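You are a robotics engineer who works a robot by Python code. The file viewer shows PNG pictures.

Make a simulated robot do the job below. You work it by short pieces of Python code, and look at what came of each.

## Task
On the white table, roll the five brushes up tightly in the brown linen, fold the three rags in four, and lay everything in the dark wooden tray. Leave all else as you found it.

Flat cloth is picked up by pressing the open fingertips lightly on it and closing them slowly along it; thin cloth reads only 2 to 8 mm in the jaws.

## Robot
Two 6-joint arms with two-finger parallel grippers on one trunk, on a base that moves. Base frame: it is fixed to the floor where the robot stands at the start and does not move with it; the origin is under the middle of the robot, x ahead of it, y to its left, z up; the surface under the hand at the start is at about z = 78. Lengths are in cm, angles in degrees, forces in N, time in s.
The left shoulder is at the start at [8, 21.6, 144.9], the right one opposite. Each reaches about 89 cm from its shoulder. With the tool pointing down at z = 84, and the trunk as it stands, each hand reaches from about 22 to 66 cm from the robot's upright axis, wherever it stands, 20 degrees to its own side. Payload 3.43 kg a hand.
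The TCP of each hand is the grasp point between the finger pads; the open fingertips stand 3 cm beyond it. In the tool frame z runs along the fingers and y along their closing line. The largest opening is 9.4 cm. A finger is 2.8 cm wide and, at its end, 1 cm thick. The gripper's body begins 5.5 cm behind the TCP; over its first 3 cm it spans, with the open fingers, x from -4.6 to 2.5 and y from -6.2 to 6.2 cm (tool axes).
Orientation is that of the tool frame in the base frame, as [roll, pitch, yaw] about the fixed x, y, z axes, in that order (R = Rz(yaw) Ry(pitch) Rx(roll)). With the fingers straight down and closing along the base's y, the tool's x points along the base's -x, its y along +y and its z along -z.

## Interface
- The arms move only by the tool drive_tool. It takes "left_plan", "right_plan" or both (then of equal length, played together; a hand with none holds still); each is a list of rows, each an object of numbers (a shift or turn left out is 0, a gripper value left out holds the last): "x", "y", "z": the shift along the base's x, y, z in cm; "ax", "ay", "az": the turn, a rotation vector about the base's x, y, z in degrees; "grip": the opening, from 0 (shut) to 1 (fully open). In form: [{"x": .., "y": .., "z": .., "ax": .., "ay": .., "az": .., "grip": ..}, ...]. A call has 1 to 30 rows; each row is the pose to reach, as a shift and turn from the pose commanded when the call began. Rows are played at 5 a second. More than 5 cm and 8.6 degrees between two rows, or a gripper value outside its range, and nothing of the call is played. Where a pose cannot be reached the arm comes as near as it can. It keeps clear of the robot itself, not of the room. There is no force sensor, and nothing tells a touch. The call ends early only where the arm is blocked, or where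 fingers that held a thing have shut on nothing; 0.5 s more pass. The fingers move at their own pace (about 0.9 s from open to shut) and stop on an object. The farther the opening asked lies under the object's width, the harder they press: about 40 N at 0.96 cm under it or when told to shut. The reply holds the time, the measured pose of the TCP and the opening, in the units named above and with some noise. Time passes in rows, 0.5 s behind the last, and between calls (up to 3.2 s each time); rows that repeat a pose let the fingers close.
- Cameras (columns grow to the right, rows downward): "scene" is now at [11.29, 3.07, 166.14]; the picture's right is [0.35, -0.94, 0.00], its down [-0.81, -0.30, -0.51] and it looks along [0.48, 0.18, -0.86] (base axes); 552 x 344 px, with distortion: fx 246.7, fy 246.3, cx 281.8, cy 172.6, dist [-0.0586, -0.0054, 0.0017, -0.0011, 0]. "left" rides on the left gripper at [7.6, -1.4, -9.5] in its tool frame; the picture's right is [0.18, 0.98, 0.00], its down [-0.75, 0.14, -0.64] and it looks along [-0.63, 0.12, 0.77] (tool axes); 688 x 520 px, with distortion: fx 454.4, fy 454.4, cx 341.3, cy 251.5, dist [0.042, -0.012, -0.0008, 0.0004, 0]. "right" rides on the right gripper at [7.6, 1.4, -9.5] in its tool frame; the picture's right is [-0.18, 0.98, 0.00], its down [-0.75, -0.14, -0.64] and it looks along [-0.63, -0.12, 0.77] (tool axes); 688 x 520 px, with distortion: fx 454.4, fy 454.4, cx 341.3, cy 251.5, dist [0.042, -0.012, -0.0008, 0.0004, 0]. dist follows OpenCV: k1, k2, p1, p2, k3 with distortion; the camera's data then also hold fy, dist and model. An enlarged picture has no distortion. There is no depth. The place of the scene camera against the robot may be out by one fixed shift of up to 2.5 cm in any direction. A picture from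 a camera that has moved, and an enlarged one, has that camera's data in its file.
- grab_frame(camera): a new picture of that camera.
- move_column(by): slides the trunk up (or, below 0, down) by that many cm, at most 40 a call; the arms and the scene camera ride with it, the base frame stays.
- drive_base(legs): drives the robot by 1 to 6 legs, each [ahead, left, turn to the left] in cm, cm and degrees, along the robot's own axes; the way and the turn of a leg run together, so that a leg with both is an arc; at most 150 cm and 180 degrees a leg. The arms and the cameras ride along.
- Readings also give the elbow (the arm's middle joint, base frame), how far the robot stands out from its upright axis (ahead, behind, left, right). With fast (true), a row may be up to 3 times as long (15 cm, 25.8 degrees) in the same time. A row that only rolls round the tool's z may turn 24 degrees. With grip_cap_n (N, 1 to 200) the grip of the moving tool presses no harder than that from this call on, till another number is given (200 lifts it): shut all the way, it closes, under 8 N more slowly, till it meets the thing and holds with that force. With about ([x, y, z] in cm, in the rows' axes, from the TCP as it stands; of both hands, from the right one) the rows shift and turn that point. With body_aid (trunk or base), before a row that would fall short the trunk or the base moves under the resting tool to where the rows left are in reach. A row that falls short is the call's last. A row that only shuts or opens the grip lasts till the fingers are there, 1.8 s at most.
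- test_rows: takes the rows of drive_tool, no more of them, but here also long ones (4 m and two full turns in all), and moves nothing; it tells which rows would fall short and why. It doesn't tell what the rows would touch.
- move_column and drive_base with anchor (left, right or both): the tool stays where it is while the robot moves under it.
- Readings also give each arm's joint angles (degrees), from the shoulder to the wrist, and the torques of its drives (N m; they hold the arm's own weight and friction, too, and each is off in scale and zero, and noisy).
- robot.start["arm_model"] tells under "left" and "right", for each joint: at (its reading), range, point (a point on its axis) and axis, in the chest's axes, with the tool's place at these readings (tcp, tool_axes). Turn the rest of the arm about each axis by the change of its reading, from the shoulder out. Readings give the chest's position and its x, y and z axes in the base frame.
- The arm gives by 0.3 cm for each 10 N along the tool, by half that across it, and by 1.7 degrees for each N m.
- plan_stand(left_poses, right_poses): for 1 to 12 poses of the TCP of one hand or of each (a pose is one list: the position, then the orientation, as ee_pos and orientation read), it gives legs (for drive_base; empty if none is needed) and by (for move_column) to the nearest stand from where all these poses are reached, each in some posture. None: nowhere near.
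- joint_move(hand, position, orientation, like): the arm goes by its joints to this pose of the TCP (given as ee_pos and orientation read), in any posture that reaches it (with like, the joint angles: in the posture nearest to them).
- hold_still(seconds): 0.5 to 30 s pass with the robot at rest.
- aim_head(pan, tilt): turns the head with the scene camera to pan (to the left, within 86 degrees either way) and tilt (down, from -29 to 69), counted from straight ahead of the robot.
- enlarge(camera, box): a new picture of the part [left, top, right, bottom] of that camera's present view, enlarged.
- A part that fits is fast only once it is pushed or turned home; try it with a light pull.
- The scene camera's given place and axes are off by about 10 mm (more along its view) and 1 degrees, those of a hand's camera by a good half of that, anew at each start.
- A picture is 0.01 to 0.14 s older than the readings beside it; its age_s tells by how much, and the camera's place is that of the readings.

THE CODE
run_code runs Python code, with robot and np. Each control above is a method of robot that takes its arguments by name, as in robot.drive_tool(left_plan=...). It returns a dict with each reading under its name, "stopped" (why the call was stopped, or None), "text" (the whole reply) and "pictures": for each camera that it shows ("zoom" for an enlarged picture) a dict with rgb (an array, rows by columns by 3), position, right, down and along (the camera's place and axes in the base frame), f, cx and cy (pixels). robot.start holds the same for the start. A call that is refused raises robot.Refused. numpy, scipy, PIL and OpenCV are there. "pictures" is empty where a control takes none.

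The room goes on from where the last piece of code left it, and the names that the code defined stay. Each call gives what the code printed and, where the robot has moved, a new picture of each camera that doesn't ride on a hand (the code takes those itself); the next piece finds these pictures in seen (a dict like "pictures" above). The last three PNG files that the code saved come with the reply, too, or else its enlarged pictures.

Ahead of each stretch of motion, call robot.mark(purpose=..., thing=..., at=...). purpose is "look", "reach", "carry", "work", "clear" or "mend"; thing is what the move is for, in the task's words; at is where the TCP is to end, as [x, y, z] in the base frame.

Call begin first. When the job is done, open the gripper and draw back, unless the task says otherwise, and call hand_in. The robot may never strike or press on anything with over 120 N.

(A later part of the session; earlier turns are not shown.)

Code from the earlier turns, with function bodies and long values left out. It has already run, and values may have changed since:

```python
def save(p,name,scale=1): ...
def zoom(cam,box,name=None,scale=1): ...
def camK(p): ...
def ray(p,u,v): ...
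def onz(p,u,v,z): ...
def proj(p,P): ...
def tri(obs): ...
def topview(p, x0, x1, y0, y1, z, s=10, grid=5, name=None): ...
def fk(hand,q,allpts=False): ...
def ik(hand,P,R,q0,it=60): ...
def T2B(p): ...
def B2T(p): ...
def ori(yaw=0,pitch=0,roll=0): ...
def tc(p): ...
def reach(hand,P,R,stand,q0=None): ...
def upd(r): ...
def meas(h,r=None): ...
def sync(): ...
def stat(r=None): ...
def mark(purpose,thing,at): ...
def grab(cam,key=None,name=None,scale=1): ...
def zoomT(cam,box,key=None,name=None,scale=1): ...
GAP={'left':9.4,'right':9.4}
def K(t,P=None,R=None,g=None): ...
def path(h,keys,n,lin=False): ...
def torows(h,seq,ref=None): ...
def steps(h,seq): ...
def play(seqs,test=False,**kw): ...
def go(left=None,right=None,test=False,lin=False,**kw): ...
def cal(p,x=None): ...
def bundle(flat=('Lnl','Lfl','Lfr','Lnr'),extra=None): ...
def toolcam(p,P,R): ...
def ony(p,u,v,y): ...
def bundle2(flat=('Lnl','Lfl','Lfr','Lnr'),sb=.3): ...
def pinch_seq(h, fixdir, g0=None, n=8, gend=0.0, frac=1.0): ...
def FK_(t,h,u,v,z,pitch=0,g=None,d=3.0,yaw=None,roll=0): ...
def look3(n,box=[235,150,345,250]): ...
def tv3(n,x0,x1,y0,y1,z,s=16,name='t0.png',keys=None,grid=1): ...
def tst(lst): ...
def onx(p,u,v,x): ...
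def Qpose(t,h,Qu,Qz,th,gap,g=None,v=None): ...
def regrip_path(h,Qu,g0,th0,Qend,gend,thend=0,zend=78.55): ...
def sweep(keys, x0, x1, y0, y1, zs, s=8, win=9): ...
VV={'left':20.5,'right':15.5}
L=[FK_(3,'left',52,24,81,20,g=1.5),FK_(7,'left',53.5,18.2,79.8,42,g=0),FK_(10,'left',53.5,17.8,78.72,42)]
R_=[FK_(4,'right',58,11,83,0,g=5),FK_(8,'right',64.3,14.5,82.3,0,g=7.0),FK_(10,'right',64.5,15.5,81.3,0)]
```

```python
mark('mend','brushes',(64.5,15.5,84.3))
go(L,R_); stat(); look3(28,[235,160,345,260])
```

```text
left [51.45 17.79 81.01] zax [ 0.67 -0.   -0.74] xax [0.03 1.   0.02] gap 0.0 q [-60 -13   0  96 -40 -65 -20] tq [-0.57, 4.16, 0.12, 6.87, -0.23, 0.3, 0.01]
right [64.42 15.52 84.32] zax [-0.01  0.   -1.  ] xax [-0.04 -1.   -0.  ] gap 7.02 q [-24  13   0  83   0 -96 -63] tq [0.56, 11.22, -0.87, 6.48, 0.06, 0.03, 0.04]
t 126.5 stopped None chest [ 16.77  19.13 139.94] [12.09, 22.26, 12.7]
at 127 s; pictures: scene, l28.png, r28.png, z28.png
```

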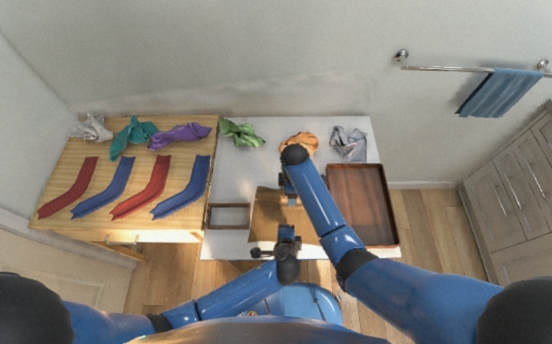

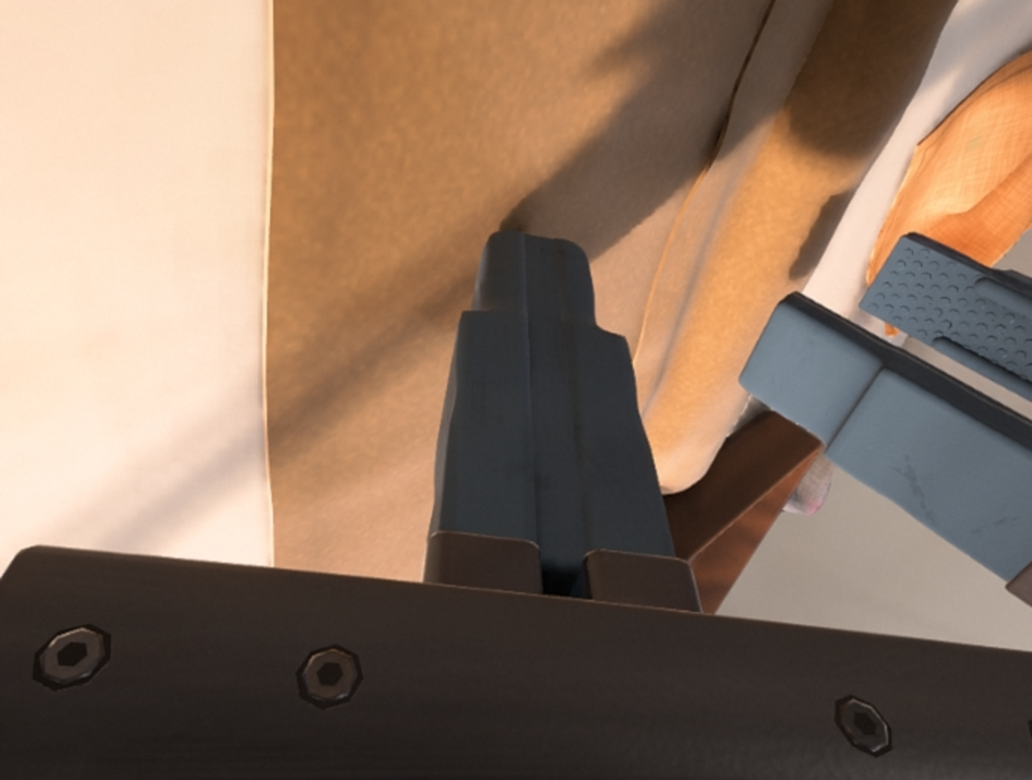

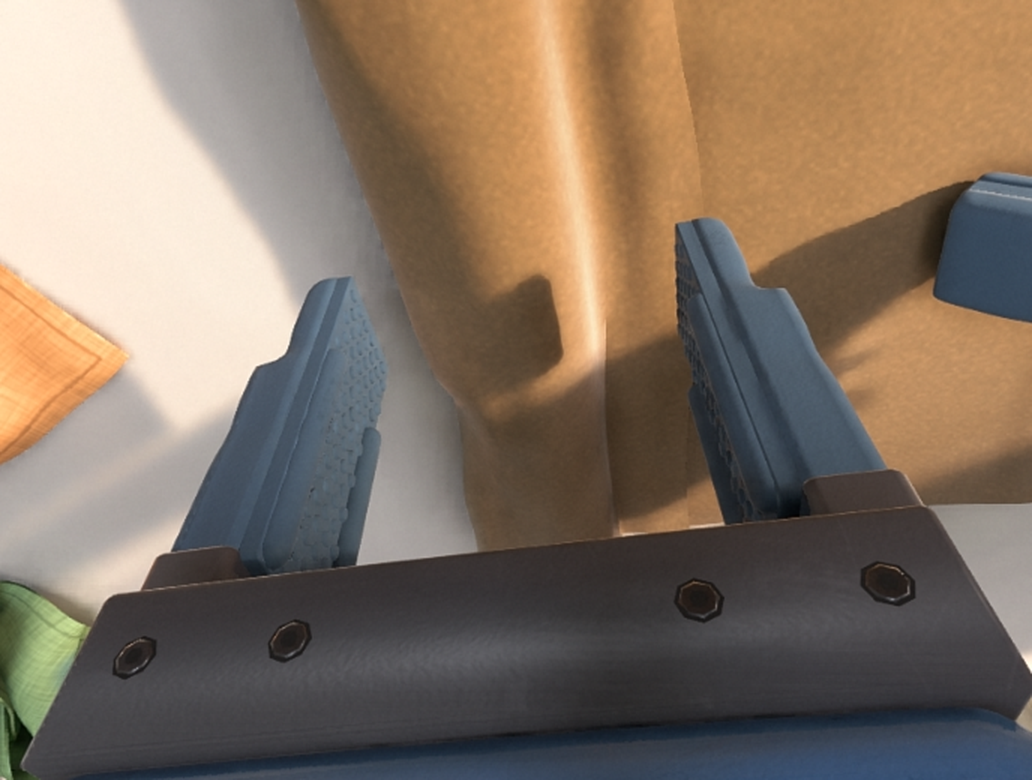

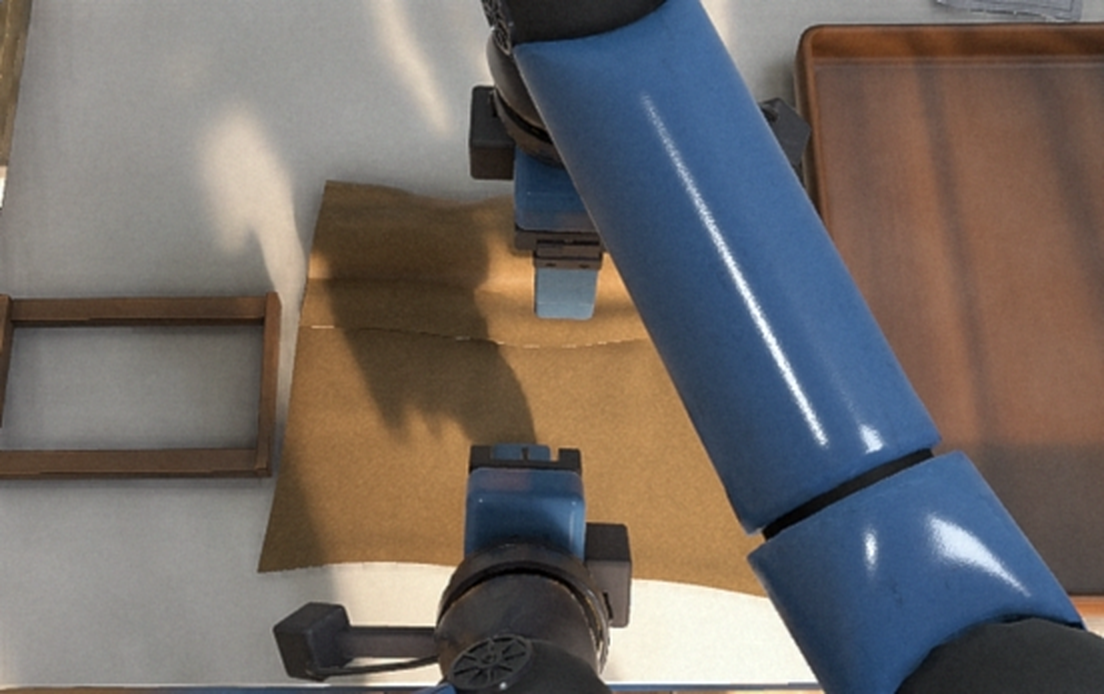

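```python
tv3(28,57,71,5,31,78.7,s=28)
```

```text
at 127 s; pictures: t0.png
```

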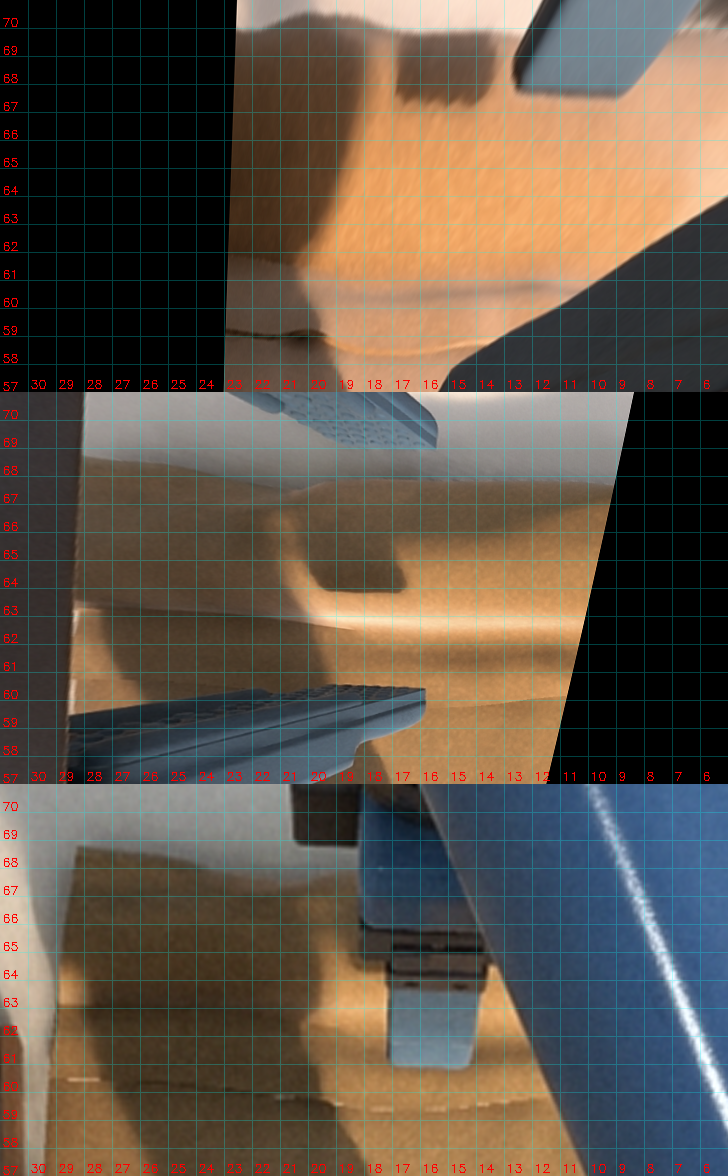

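```python
mark('work','brushes',(66.7,15.5,81.4))
L=[FK_(2,'left',53.5,17.8,78.6,42)]
R_=[FK_(3,'right',64.65,15.5,78.45,0,g=6.7)]
gs=np.linspace(6.7,2.2,11)
for i in range(1,11):
    gm=(gs[i]+gs[i-1])/2
    R_.append(FK_(3+i,'right',67.9-gm/2,15.5,78.43,0,g=gs[i]))
R_.append(FK_(14,'right',66.78,15.5,78.4,0,g=1.5)); R_.append(FK_(15,'right',66.78,15.5,78.3,0))
try: go(L,R_,lin=True,grip_cap_n=25)
except Exception as e: print(e)
stat(); look3(29,[235,160,345,260])
```

```text
left [51.45 17.74 81.  ] zax [ 0.67 -0.   -0.74] xax [0.03 1.   0.02] gap 0.0 q [-60 -13   0  96 -40 -65 -20] tq [-0.8, 3.45, 0.38, 5.9, 0.18, 0.19, -0.03]
right [66.74 15.48 81.59] zax [-0.  0. -1.] xax [-0.04 -1.   -0.  ] gap 2.19 q [-23  17   0  72   0 -89 -65] tq [0.03, 10.31, -0.86, 4.98, 0.07, 0.21, 0.09]
t 130.8 stopped None chest [ 16.68  19.11 139.94] [12.09, 22.26, 12.7]
at 131 s; pictures: scene, l29.png, r29.png, z29.png
```

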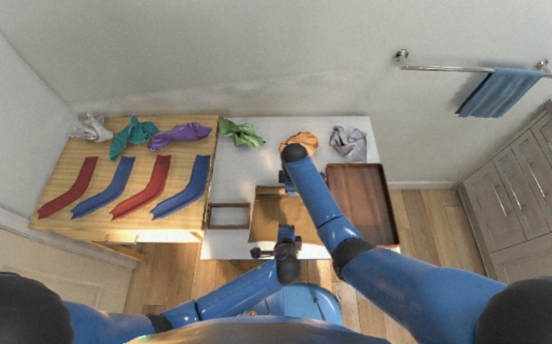

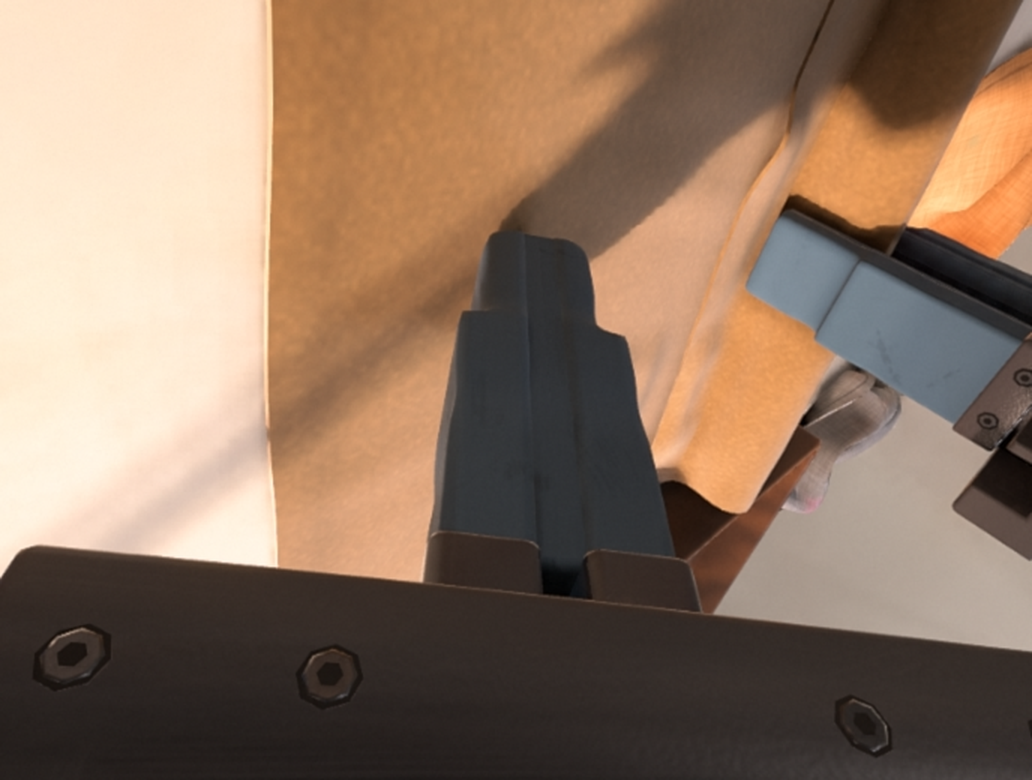

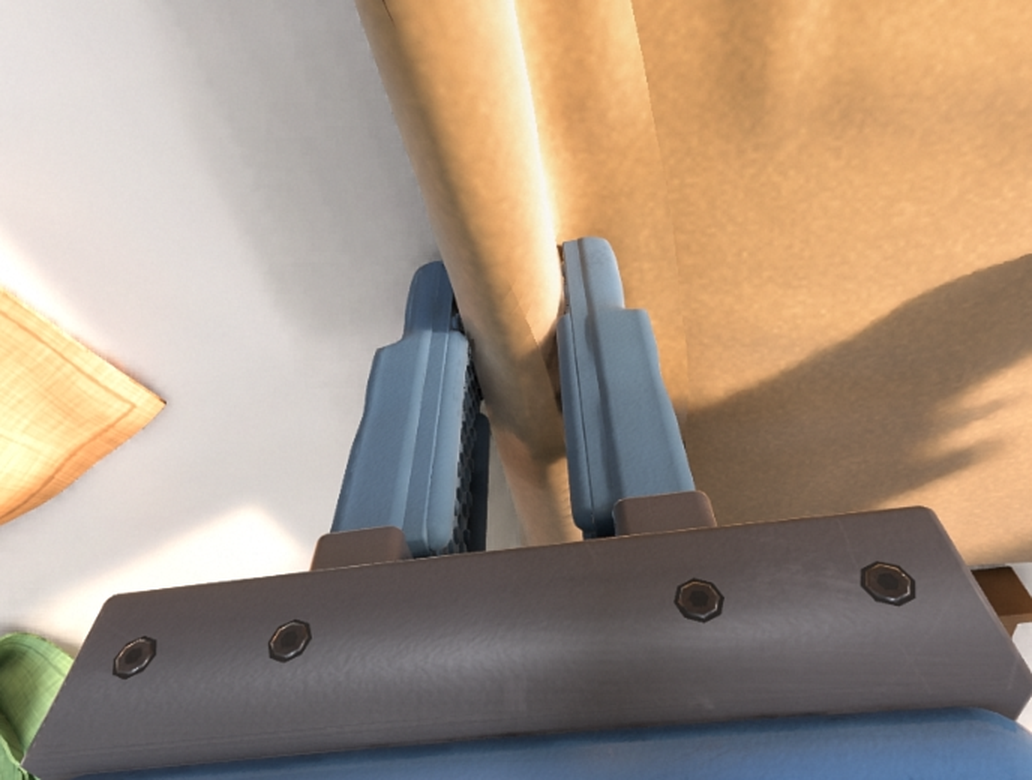

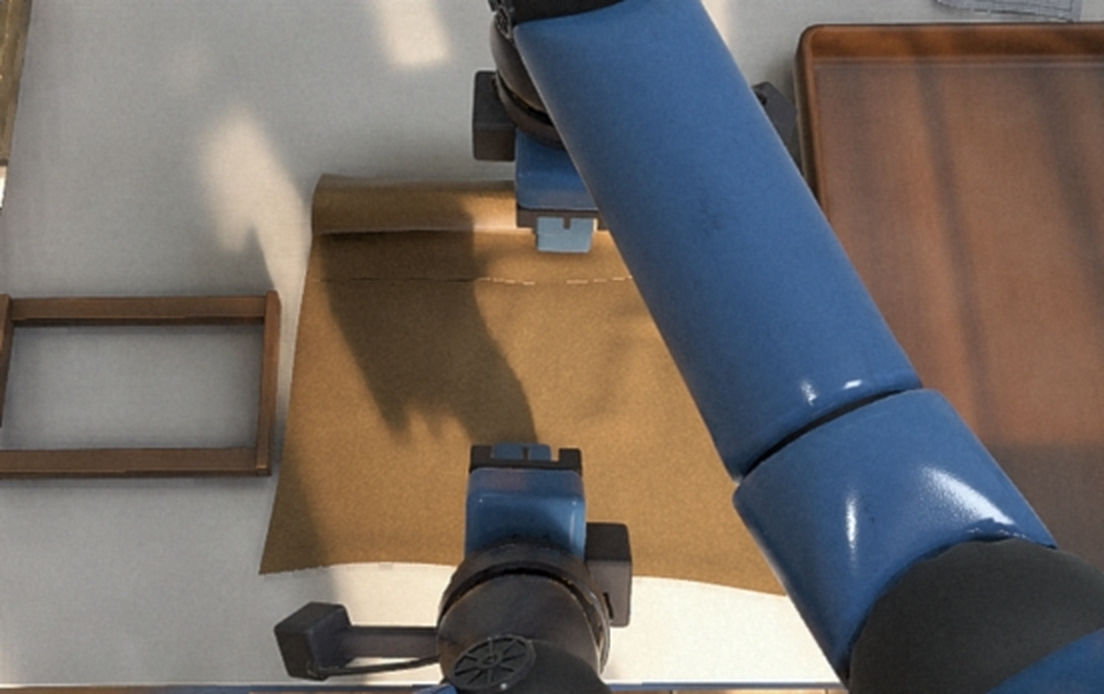

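```python
def feas(h,u,v,z,th,zc_,q0=None,roll=0):
    k=FK_(0,h,u,v,z,th,roll=roll); q,e=reach(h,k['P'],k['R'],(16.8,19.1,zc_),q0 or [-25,15,0,70,0,-90,-65]); return q,e
for zc_ in [140,144,147,150]:
    print('chest',zc_)
    for u in [52,55,58,61,64]:
        row=[]
        for h,v in [('left',21),('right',14)]:
            best=None
            for th in range(-15,-65,-5):
                q,e=feas(h,u,v,82.3,th,zc_)
                if e<.1 and q[3]>8 and q[5]>-113.5: best=th
                else: break
            q,e=feas(h,u+2,v,84,90,zc_,[-45,-10,0,78,-85,-45,10]); q2,e2=feas(h,u+2,v,84,100,zc_,[-45,-10,0,78,-85,-45,10])
            row.append((best,q.round().astype(int).tolist(),round(e,1),round(e2,1)))
        print('  ',u,row)
```

```text
chest 140
   52 [(-15, [-74, -13, 0, 71, -99, -76, 31], np.float64(0.0), np.float64(0.0)), (-15, [-71, -17, 0, 75, -101, -74, 36], np.float64(0.0), np.float64(0.0))]
   55 [(-20, [-66, -12, 0, 70, -103, -70, 32], np.float64(0.0), np.float64(0.0)), (-15, [-62, -16, 0, 73, -106, -67, 38], np.float64(0.0), np.float64(0.0))]
   58 [(-25, [-59, -9, 0, 68, -107, -64, 33], np.float64(0.0), np.float64(0.0)), (-20, [-55, -13, 0, 72, -111, -61, 39], np.float64(0.0), np.float64(0.0))]
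   61 [(-40, [-53, -7, 0, 66, -111, -59, 35], np.float64(0.0), np.float64(0.0)), (-40, [-48, -11, 0, 69, -115, -55, 41], np.float64(0.0), np.float64(0.0))]
   64 [(-35, [-48, -4, 0, 63, -115, -55, 37], np.float64(0.0), np.float64(0.0)), (-35, [-43, -7, 0, 66, -119, -51, 44], np.float64(0.0), np.float64(0.0))]
chest 144
   52 [(-50, [-74, -8, 0, 57, -101, -78, 40], np.float64(0.0), np.float64(0.0)), (-30, [-71, -12, 0, 61, -103, -76, 45], np.float64(0.0), np.float64(0.0))]
   55 [(-45, [-66, -6, 0, 55, -106, -72, 41], np.float64(0.0), np.float64(0.0)), (-45, [-62, -10, 0, 59, -109, -69, 47], np.float64(0.0), np.float64(0.0))]
   58 [(-40, [-59, -4, 0, 53, -111, -67, 43], np.float64(0.0), np.float64(0.0)), (-40, [-55, -8, 0, 57, -115, -64, 49], np.float64(0.0), np.float64(0.0))]
   61 [(-35, [-53, -1, 0, 50, -116, -63, 46], np.float64(0.0), np.float64(0.4)), (-35, [-48, -5, 0, 54, -120, -60, 51], np.float64(0.0), np.float64(0.0))]
   64 [(-30, [-48, 3, 0, 45, -121, -60, 48], np.float64(0.0), np.float64(1.0)), (-30, [-43, -2, 0, 50, -125, -57, 54], np.float64(0.0), np.float64(0.2))]
chest 147
   52 [(-45, [-74, -1, 0, 41, -103, -80, 49], np.float64(0.0), np.float64(1.7)), (-45, [-71, -6, 0, 47, -105, -78, 53], np.float64(0.0), np.float64(1.1))]
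   55 [(-40, [-66, 1, 0, 39, -109, -75, 51], np.float64(0.0), np.float64(2.0)), (-40, [-62, -4, 0, 45, -112, -72, 55], np.float64(0.0), np.float64(1.4))]
   58 [(-35, [-59, 3, 0, 35, -115, -71, 53], np.float64(0.0), np.float64(2.4)), (-35, [-55, -2, 0, 42, -119, -68, 58], np.float64(0.0), np.float64(1.8))]
   61 [(-30, [-53, 7, 0, 30, -121, -69, 57], np.float64(0.0), np.float64(2.9)), (-30, [-48, 2, 0, 38, -125, -65, 61], np.float64(0.0), np.float64(2.3))]
   64 [(-25, [-48, 15, 0, 17, -127, -69, 63], np.float64(0.0), np.float64(3.6)), (-25, [-43, 6, 0, 31, -130, -63, 64], np.float64(0.0), np.float64(2.9))]
chest 150
   52 [(-40, [-74, 16, 0, 2, -106, -85, 70], np.float64(0.7), np.float64(4.4)), (-40, [-71, 6, 0, 20, -107, -82, 68], np.float64(0.0), np.float64(3.8))]
   55 [(-35, [-66, 17, 0, 2, -113, -82, 71], np.float64(1.0), np.float64(4.7)), (-35, [-62, 8, 0, 16, -116, -79, 70], np.float64(0.2), np.float64(4.0))]
   58 [(-30, [-59, 16, 0, 6, -120, -78, 69], np.float64(1.5), np.float64(5.0)), (-30, [-55, 16, 0, 2, -124, -79, 77], np.float64(0.7), np.float64(4.4))]
   61 [(-25, [-53, 8, 0, 27, -122, -68, 60], np.float64(1.7), np.float64(5.5)), (-25, [-48, 18, 0, 2, -131, -76, 77], np.float64(1.2), np.float64(4.9))]
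   64 [(-15, [-48, 10, 0, 25, -128, -65, 61], np.float64(2.5), np.float64(5.0)), (-20, [-43, 19, 0, 2, -136, -74, 78], np.float64(1.8), np.float64(5.4))]
at 131 s; pictures: none, as the robot has not moved
```

```python
mark('reach','brown linen',(66.75,15.5,81.25))
R_=[FK_(1,'right',66.75,15.5,78.35,0,g=2.55),FK_(3,'right',66.75,15.5,78.22,0),K(4,g=1.3)]
go(None,R_,grip_cap_n=18); stat()
look3(30,[235,160,345,260])
```

```text
left [51.46 17.74 81.  ] zax [ 0.67 -0.   -0.74] xax [0.03 1.   0.02] gap 0.0 q [-60 -13   0  96 -40 -65 -20] tq [-0.57, 2.81, 0.32, 6.32, 0.13, 0.11, -0.04]
right [66.71 15.51 81.27] zax [-0.  0. -1.] xax [-0.04 -1.   -0.  ] gap 2.43 q [-23  17   0  72   0 -88 -65] tq [0.16, 11.47, -0.85, 5.82, -0.07, -0.11, 0.05]
t 132.4 stopped None chest [ 16.73  19.13 139.93] [12.09, 22.27, 12.7]
at 133 s; pictures: scene, l30.png, r30.png, z30.png
```

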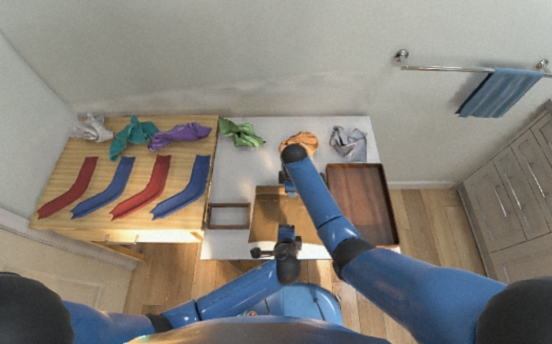

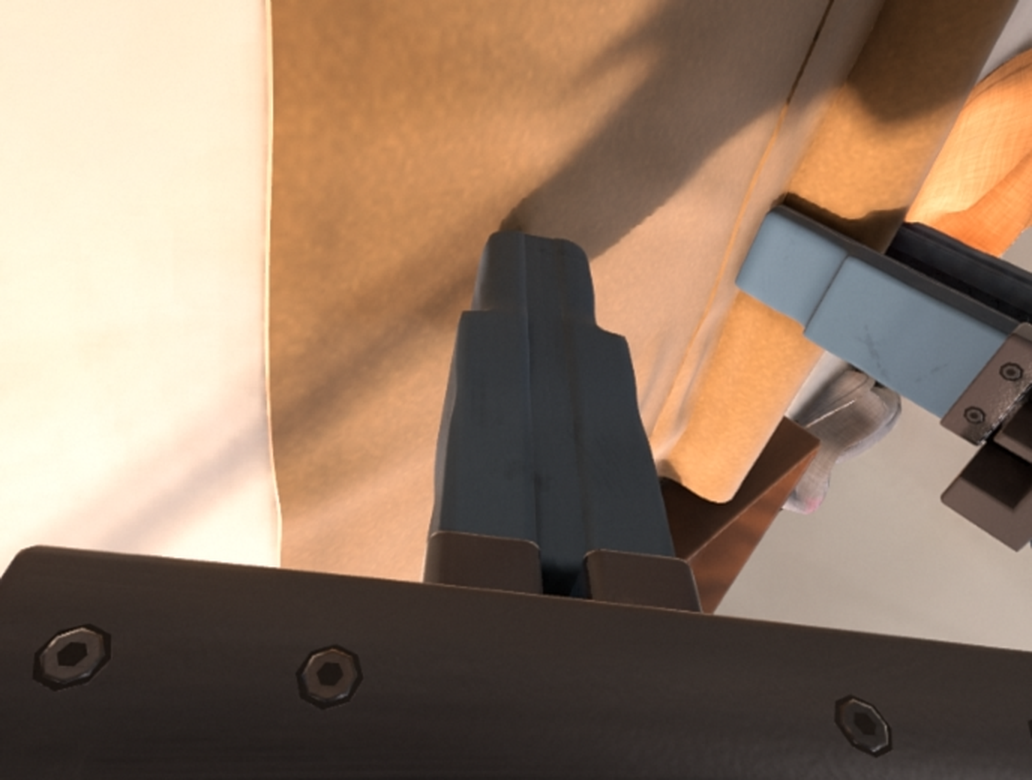

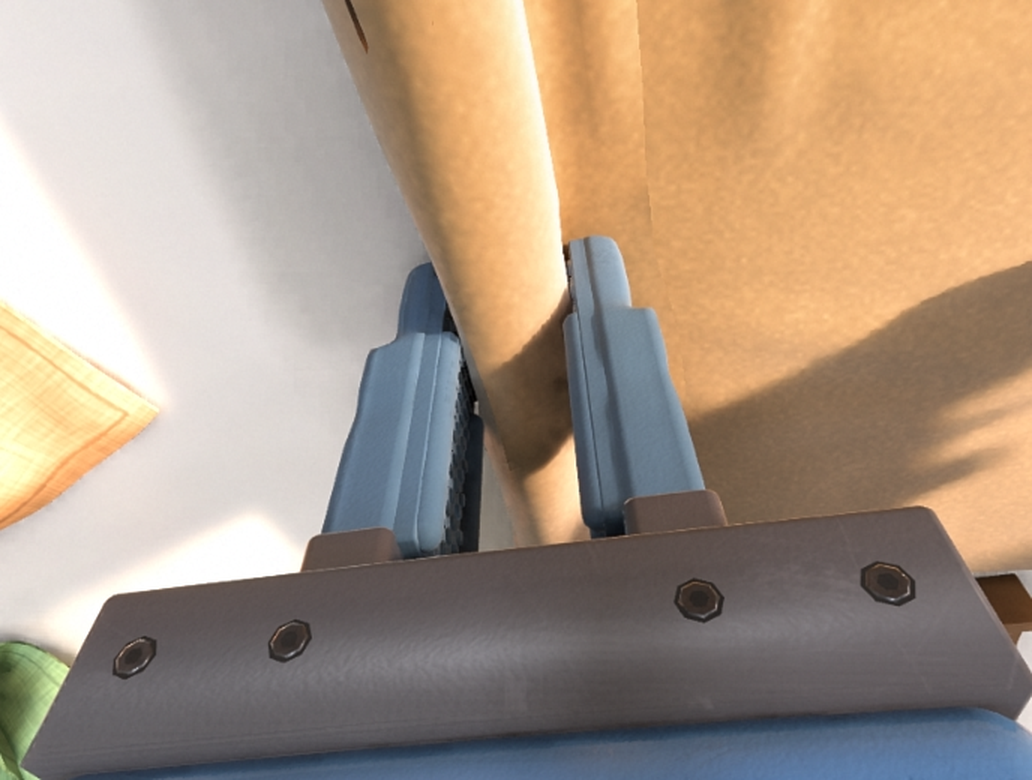

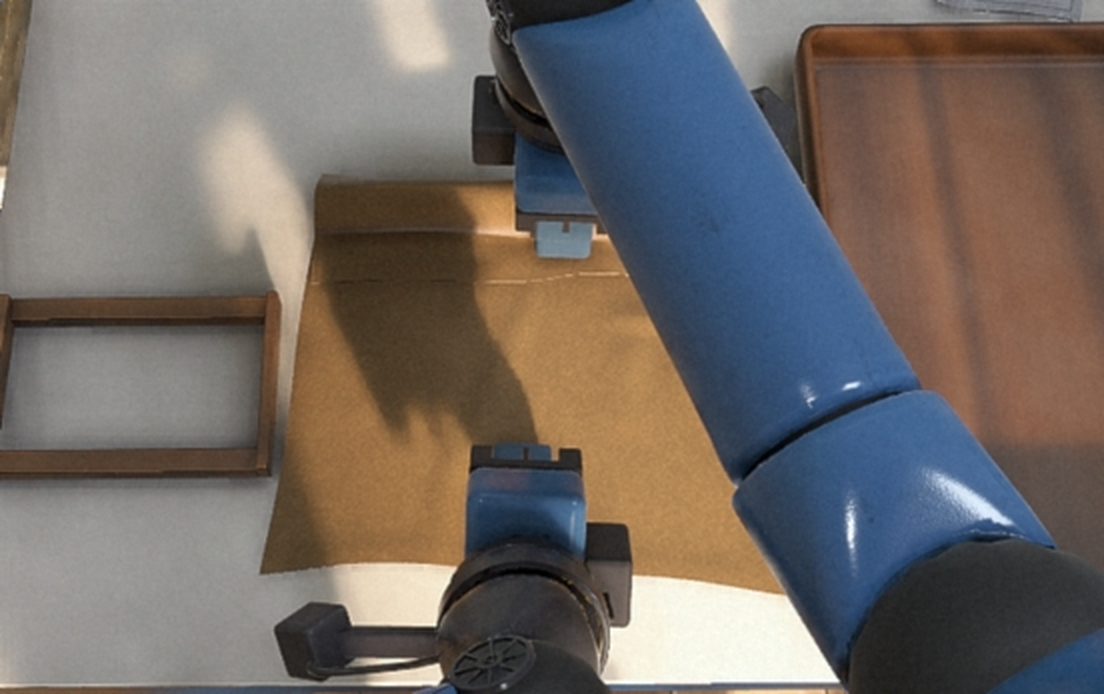

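```python
L=[FK_(2,'left',53.5,18.6,80.8,40),FK_(6,'left',56.5,26,85,18,g=3),FK_(11,'left',61,28,87.5,-8,g=5.5),FK_(16,'left',62.5,27.5,88,-20)]
ths=[3,8,14,21,28,35,42,49,56,62,67,70]
R_=[K(4)]+[Qpose(i+5,'right',64.45,78.25,th,2.43) for i,th in enumerate(ths)]
go(L,R_,test=True)
mark('work','brown linen',R_[-1]['P'])
try: go(L,R_)
except Exception as e: print(e)
stat(); look3(31,[235,160,345,260])
```

```text
{'left': (np.float64(2.91), np.float64(5.5)), 'right': (np.float64(0.46), np.float64(7.0))}
left hand would fall short: row 12, 13, 14, 15, 16 (row 12: joint 5 at its end (1 is at the shoulder); short by 0.3 cm and 1.0 degrees; the last pose is in reach with the trunk moved by 5.0 cm; with body_aid the robot looks for a place from which the rows are in reach)
!! clock: 135.4
left_ee_pos: [54.17, 40.63, 90.41]
left_orientation: [-171.0, 0.3, 100.3]
left_finger_gap: 5.48
left_joint angles: [-17.7, 11.2, 0.0, 95.5, 3.0, -115.2, -73.5]
left_joint torques: [-0.26, 10.89, 0.37, 7.99, 0.17, -0.1, -0.01]
left_elbow: [26.0, 44.1, 105.1]
left hand out of reach, approached as far as the arm can: row 12 (row 12: joint 5 at its end (1 is at the shoulder); short by 0.3 cm and 1.0 degrees)
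right_ee_pos: [58.75, 28.85, 81.93]
right_orientation: [-131.1, 1.7, -79.0]
right_finger_gap: 1.4
right_joint angles: [-37.4, -8.1, 0.0, 90.0, -39.1, -46.8, -31.9]
right_joint torques: [0.1, 5.64, -0.86, 6.69, -0.54, 0.44, 0.0]
right_elbow: [23.8, 1.9, 103.6]
left joints allow a turn about the tool's z of: [90.0, -240.0]
right joints allow a turn about the tool's z of: [200.0, -140.0]
trunk travel left (down, up): [-73.1, 10.9]
robot x, y, heading: [12.09, 22.26, 12.7]
stands out: [54.0, 41.0, 38.0, 34.0]
chest position: [12.21, 22.26, 139.93]
chest axes: [[0.976, 0.2176, 0.0003], [-0.2176, 0.976, 0.0002], [-0.0002, -0.0002, 1.0]]
head pan, tilt: [-0.1, 60.0]
stopped
left [61.68 27.94 90.41] zax [-0.16  0.   -0.99] xax [ 0.04  1.   -0.01] gap 5.48 q [ -18   11    0   96    3 -115  -74] tq [-0.26, 10.89, 0.37, 7.99, 0.17, -0.1, -0.01]
right [63.6  15.45 81.93] zax [ 0.75 -0.   -0.66] xax [-0.03 -1.   -0.03] gap 1.4 q [-37  -8   0  90 -39 -47 -32] tq [0.1, 5.64, -0.86, 6.69, -0.54, 0.44, 0.0]
t 135.4 stopped None chest [ 16.74  19.09 139.93] [12.09, 22.26, 12.7]
at 136 s; pictures: scene, l31.png, r31.png, z31.png
```

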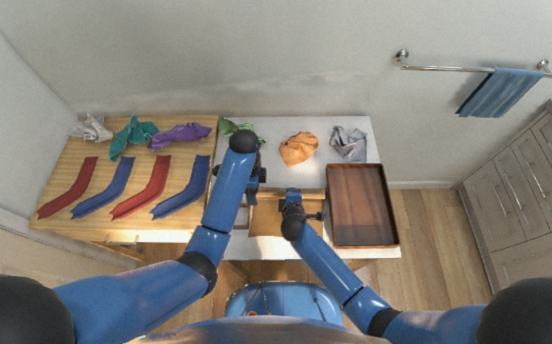

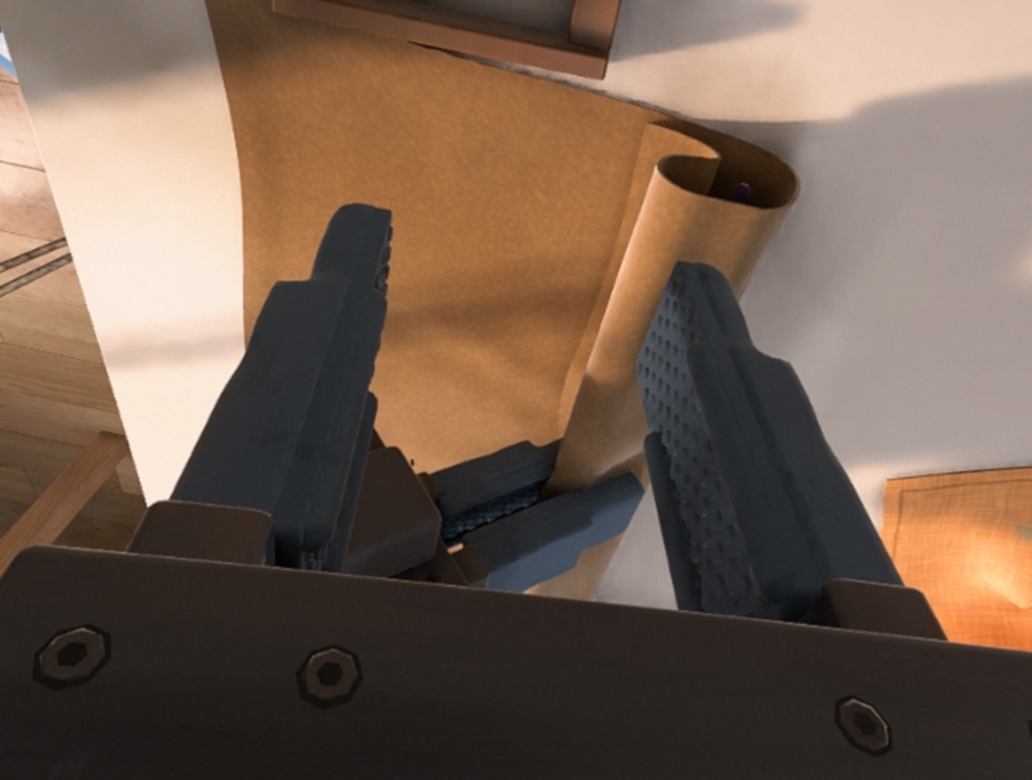

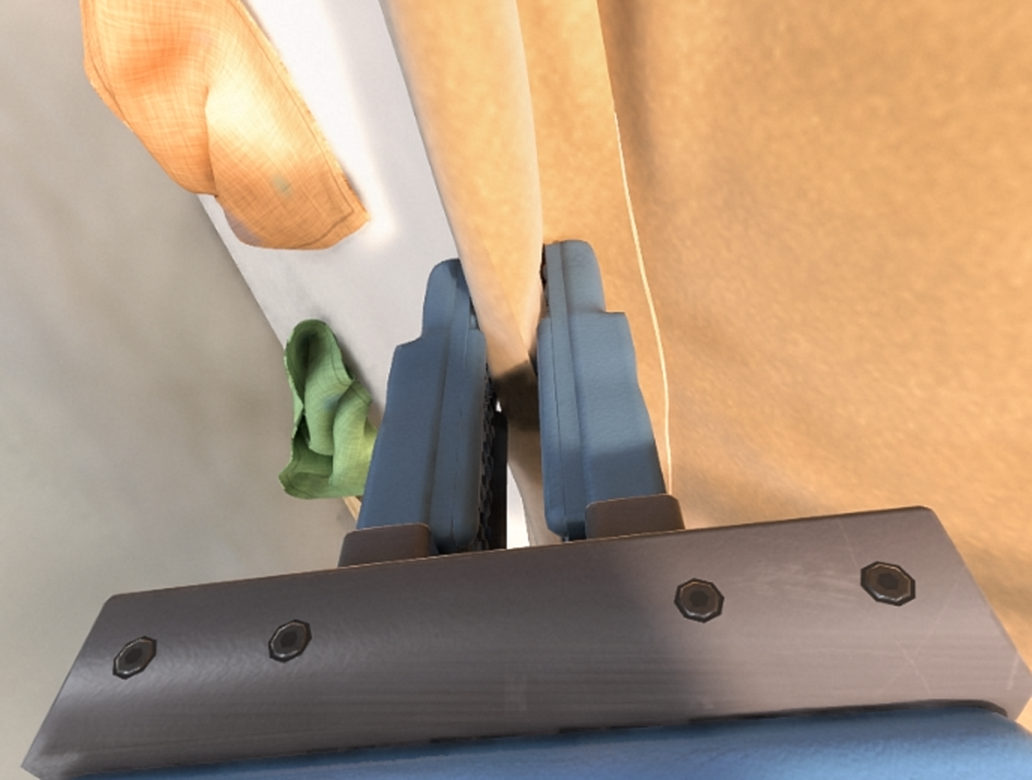

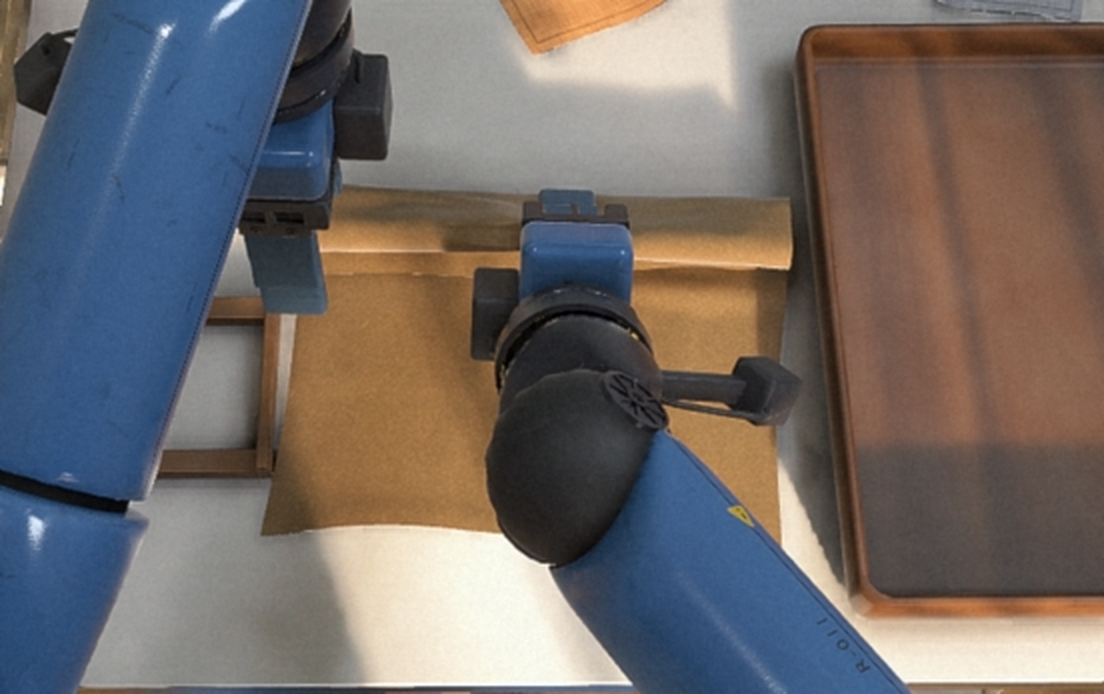

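```python
zoomT('left',[400,50,560,170],'lA','lA.png',1.5); tv3(31,57,72,2,32,78.7,s=24)
```

```text
at 136 s; pictures: lA.png, t0.png
```

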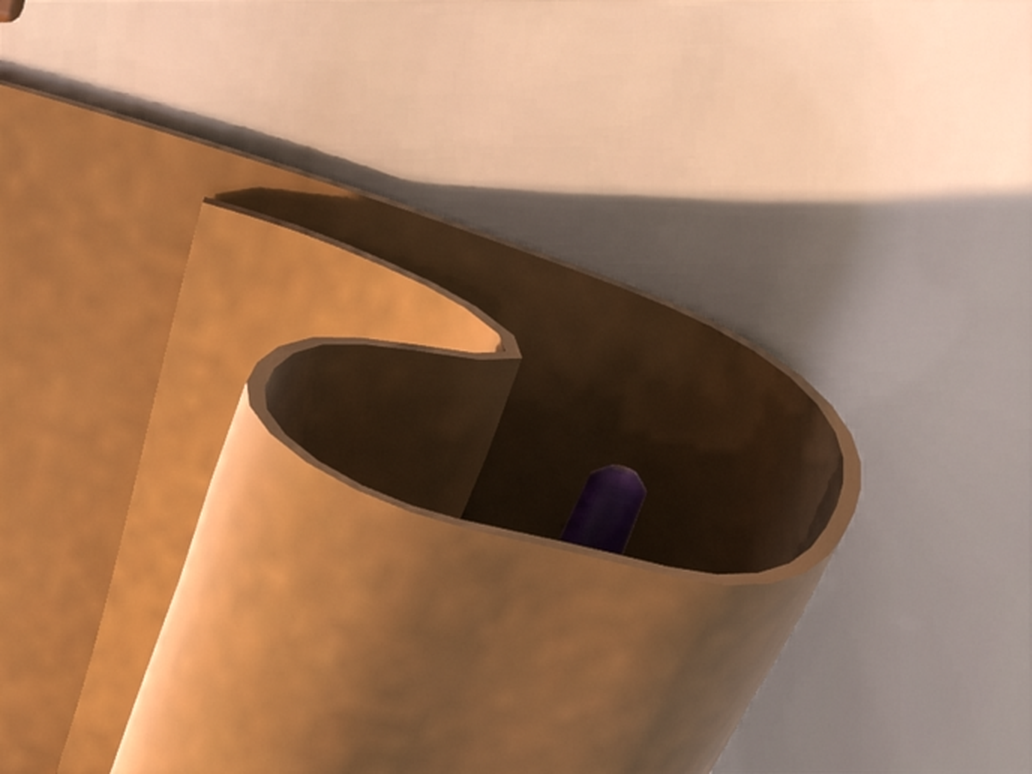

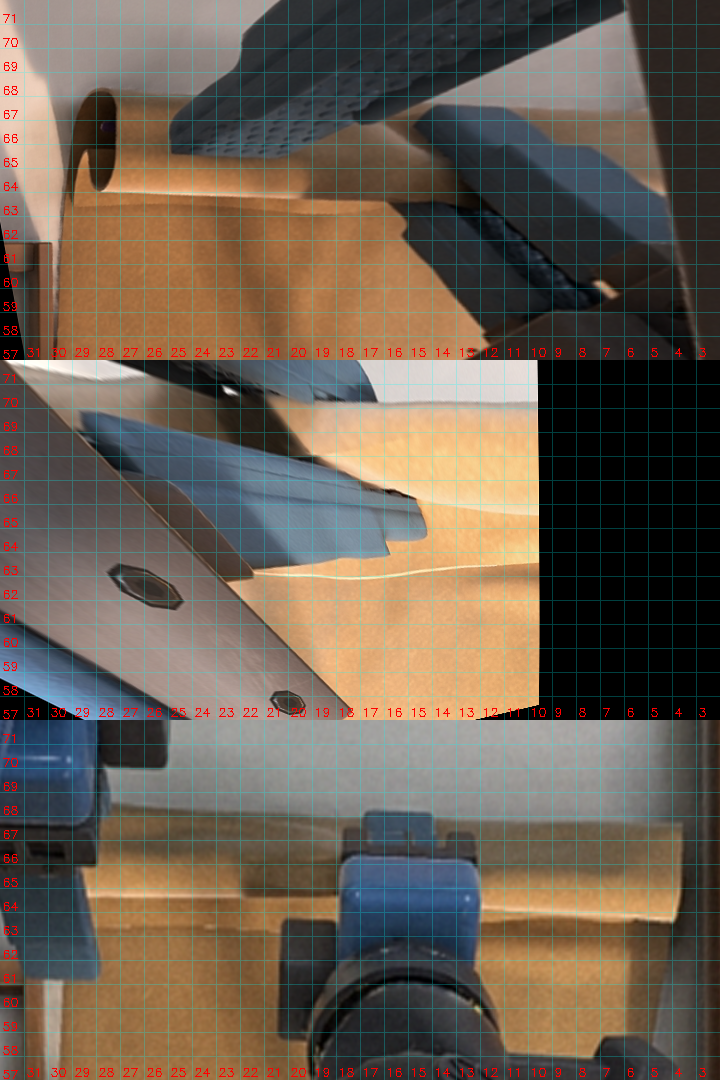

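```python
sync(); GAP['left']=5.5; GAP['right']=1.3
def Ipose(t,h,Iu,Iz,th,gap,g=None,v=None):
    a=np.radians(th); r=gap/2
    return FK_(t,h,Iu+r*np.cos(a),VV[h] if v is None else v,Iz+r*np.sin(a),th,g=g)
def ok(left=None,right=None,**kw):
    d={h:k for h,k in [('left',left),('right',right)] if k}
    n=int(max(k[-1]['t'] for k in d.values())); seqs={h:path(h,k,n,kw.get('lin',False)) for h,k in d.items()}
    for h,s in seqs.items():
        m,a=steps(h,s)
        if m>5 or a>8.6: print('step',h,m,a); return False
    idx=sorted(set(np.linspace(0,n-1,min(n,30)).round().astype(int)))
    r=robot.test_rows(**{h+'_plan':torows(h,[s[i] for i in idx]) for h,s in seqs.items()})
    if 'every row is in reach' not in r['text']: print(r['text']); return False
    return True
def run(left=None,right=None,**kw):
    if not ok(left,right,**kw): raise Exception('plan refused')
    try: go(left,right,**kw)
    except Exception as e: print('EXC',e); stat(); return False
    return True
R_=[Ipose(1,'right',65.35,79.5,47,1.9,g=2.1),Ipose(2,'right',65.3,79.5,41,2.6,g=2.9),Ipose(3,'right',65.2,79.4,33,3.4,g=3.7),Ipose(4,'right',65.0,79.3,25,4.2,g=4.5),
    Ipose(5,'right',64.8,79.2,17,4.8,g=5.0),Ipose(6,'right',64.6,79.0,9,5.0),Ipose(7,'right',64.5,78.7,3,5.0),Ipose(8,'right',64.5,78.45,0,5.0)]
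L=[K(2),FK_(7,'left',57.5,26.5,85,20,g=2),FK_(11,'left',55.5,18.6,80.2,44,g=0),FK_(14,'left',55.5,17.8,78.65,44)]
mark('mend','brushes',R_[-1]['P'])
run(L,R_); stat(); look3(32,[235,160,345,260])
```

```text
left [53.45 17.76 81.  ] zax [ 0.7  -0.   -0.72] xax [0.02 1.   0.02] gap 0.0 q [-58 -12   0  94 -42 -62 -21] tq [-0.63, 3.69, 0.37, 5.76, 0.13, 0.21, 0.01]
right [67.01 15.56 81.5 ] zax [ 0.  0. -1.] xax [-0.03 -1.   -0.  ] gap 4.97 q [-23  17   0  72   0 -89 -65] tq [0.36, 12.8, -0.88, 5.77, 0.0, -0.03, 0.03]
t 138.7 stopped None chest [ 16.72  19.14 139.95] [12.09, 22.27, 12.7]
at 139 s; pictures: scene, l32.png, r32.png, z32.png
```

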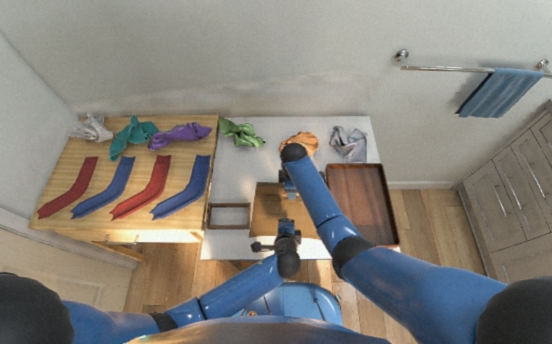

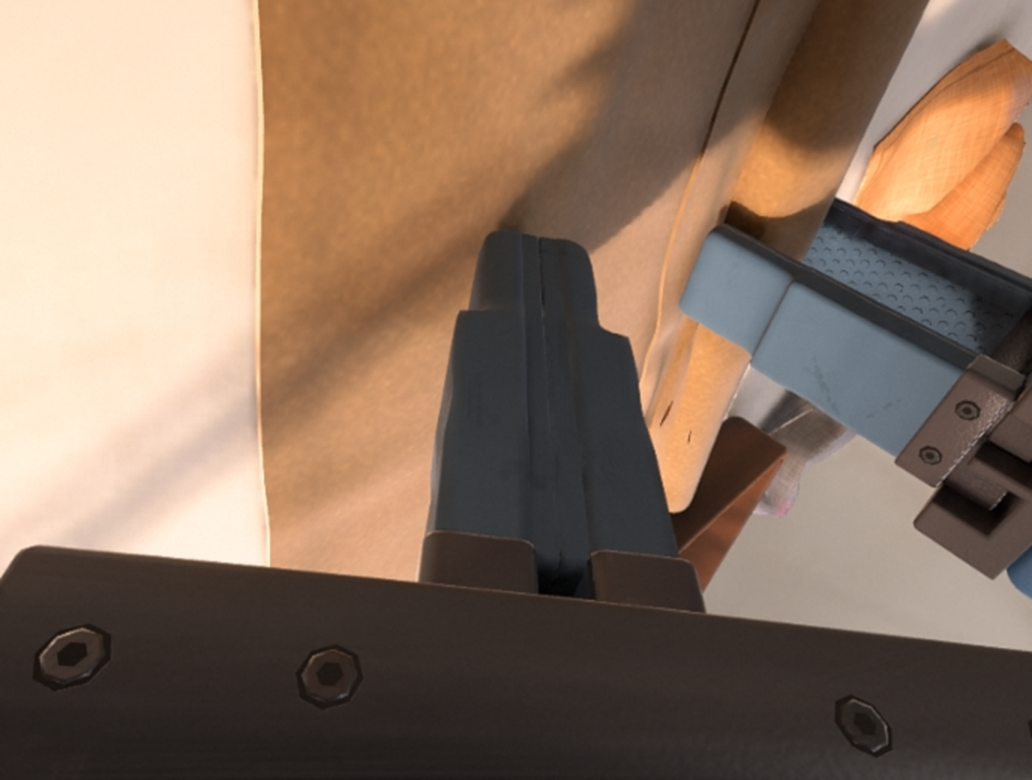

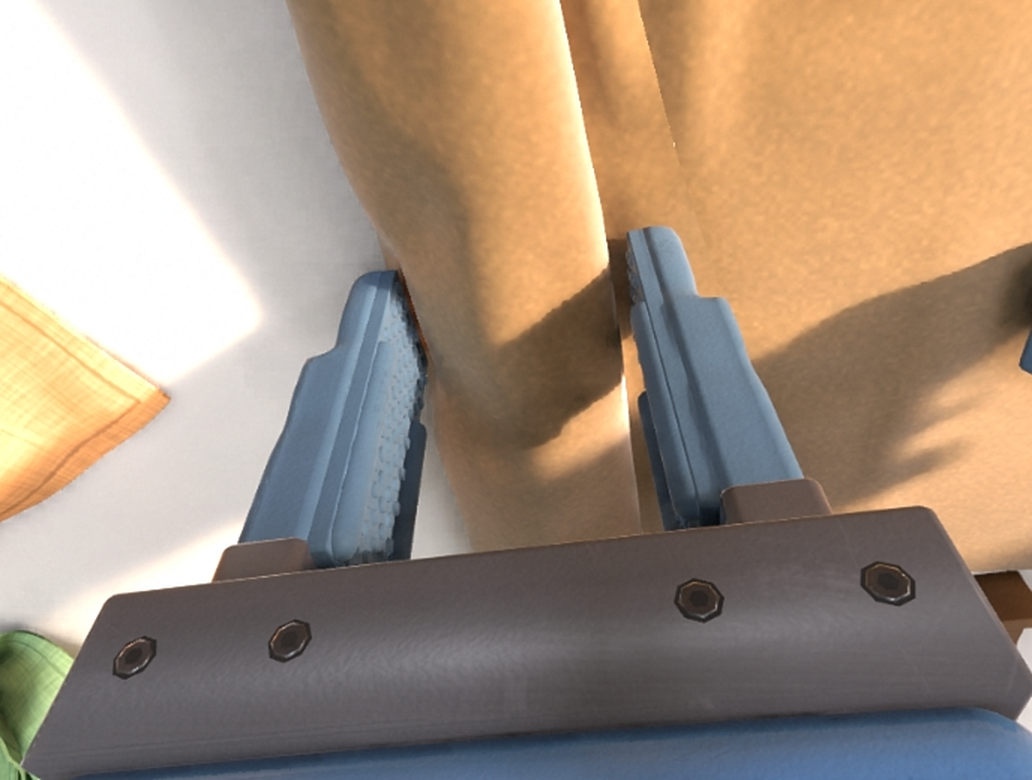

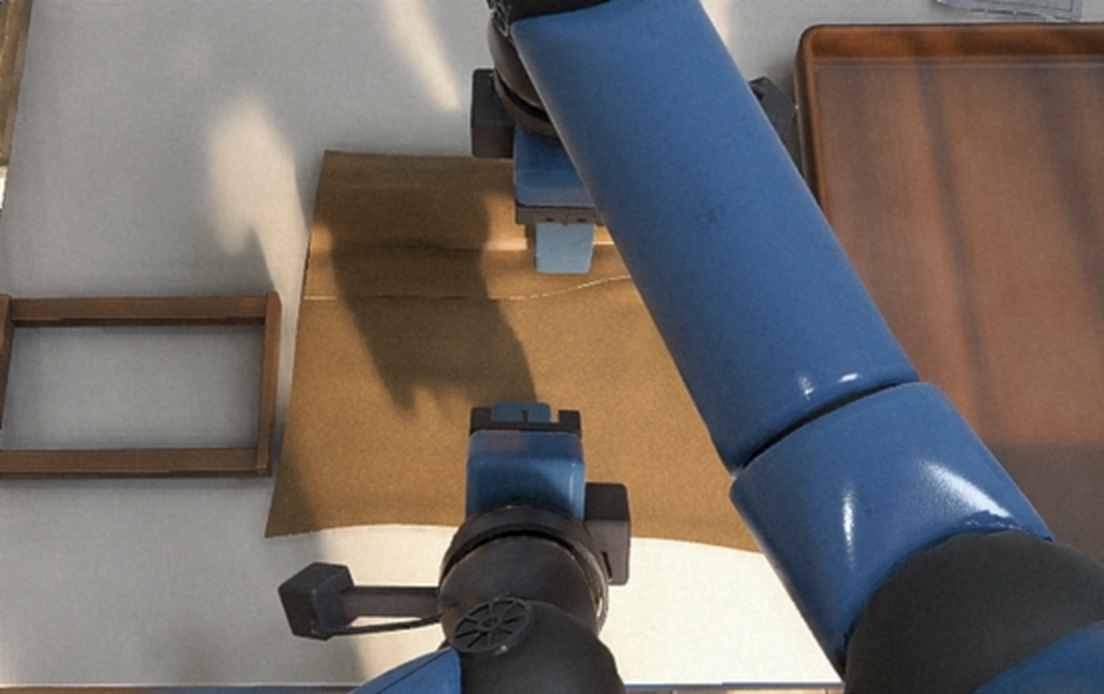

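```python
R_=[Ipose(1,'right',64.5,79.3,0,5.3,g=5.6),Ipose(2,'right',64.5,79.5,0,6.0,g=6.3),Ipose(3,'right',64.5,79.2,0,6.3),Ipose(5,'right',64.5,78.42,0,6.3)]
gs=np.linspace(6.3,2.4,10); ns=np.linspace(64.5,67.65,10)
for i in range(1,10):
    gm=(gs[i]+gs[i-1])/2; R_.append(Ipose(5+i,'right',(ns[i]+ns[i-1])/2,78.42,0,gm,g=gs[i]))
R_.append(Ipose(15,'right',67.65,78.4,0,2.4))
mark('work','brushes',R_[-1]['P'])
run(None,R_,lin=True,grip_cap_n=25); stat(); look3(33,[235,160,345,260])
```

```text
left [53.44 17.71 81.  ] zax [ 0.7  -0.   -0.72] xax [0.03 1.   0.02] gap 0.0 q [-58 -12   0  94 -42 -62 -21] tq [-0.48, 3.13, 0.09, 5.71, 0.12, 0.13, -0.12]
right [68.84 15.53 81.44] zax [-0.01  0.   -1.  ] xax [-0.03 -1.   -0.  ] gap 2.46 q [-22  20   0  66   0 -87 -66] tq [0.91, 13.93, -0.94, 5.88, -0.03, 0.0, -0.02]
t 142.5 stopped None chest [ 16.74  19.12 139.93] [12.08, 22.26, 12.7]
at 143 s; pictures: scene, l33.png, r33.png, z33.png
```

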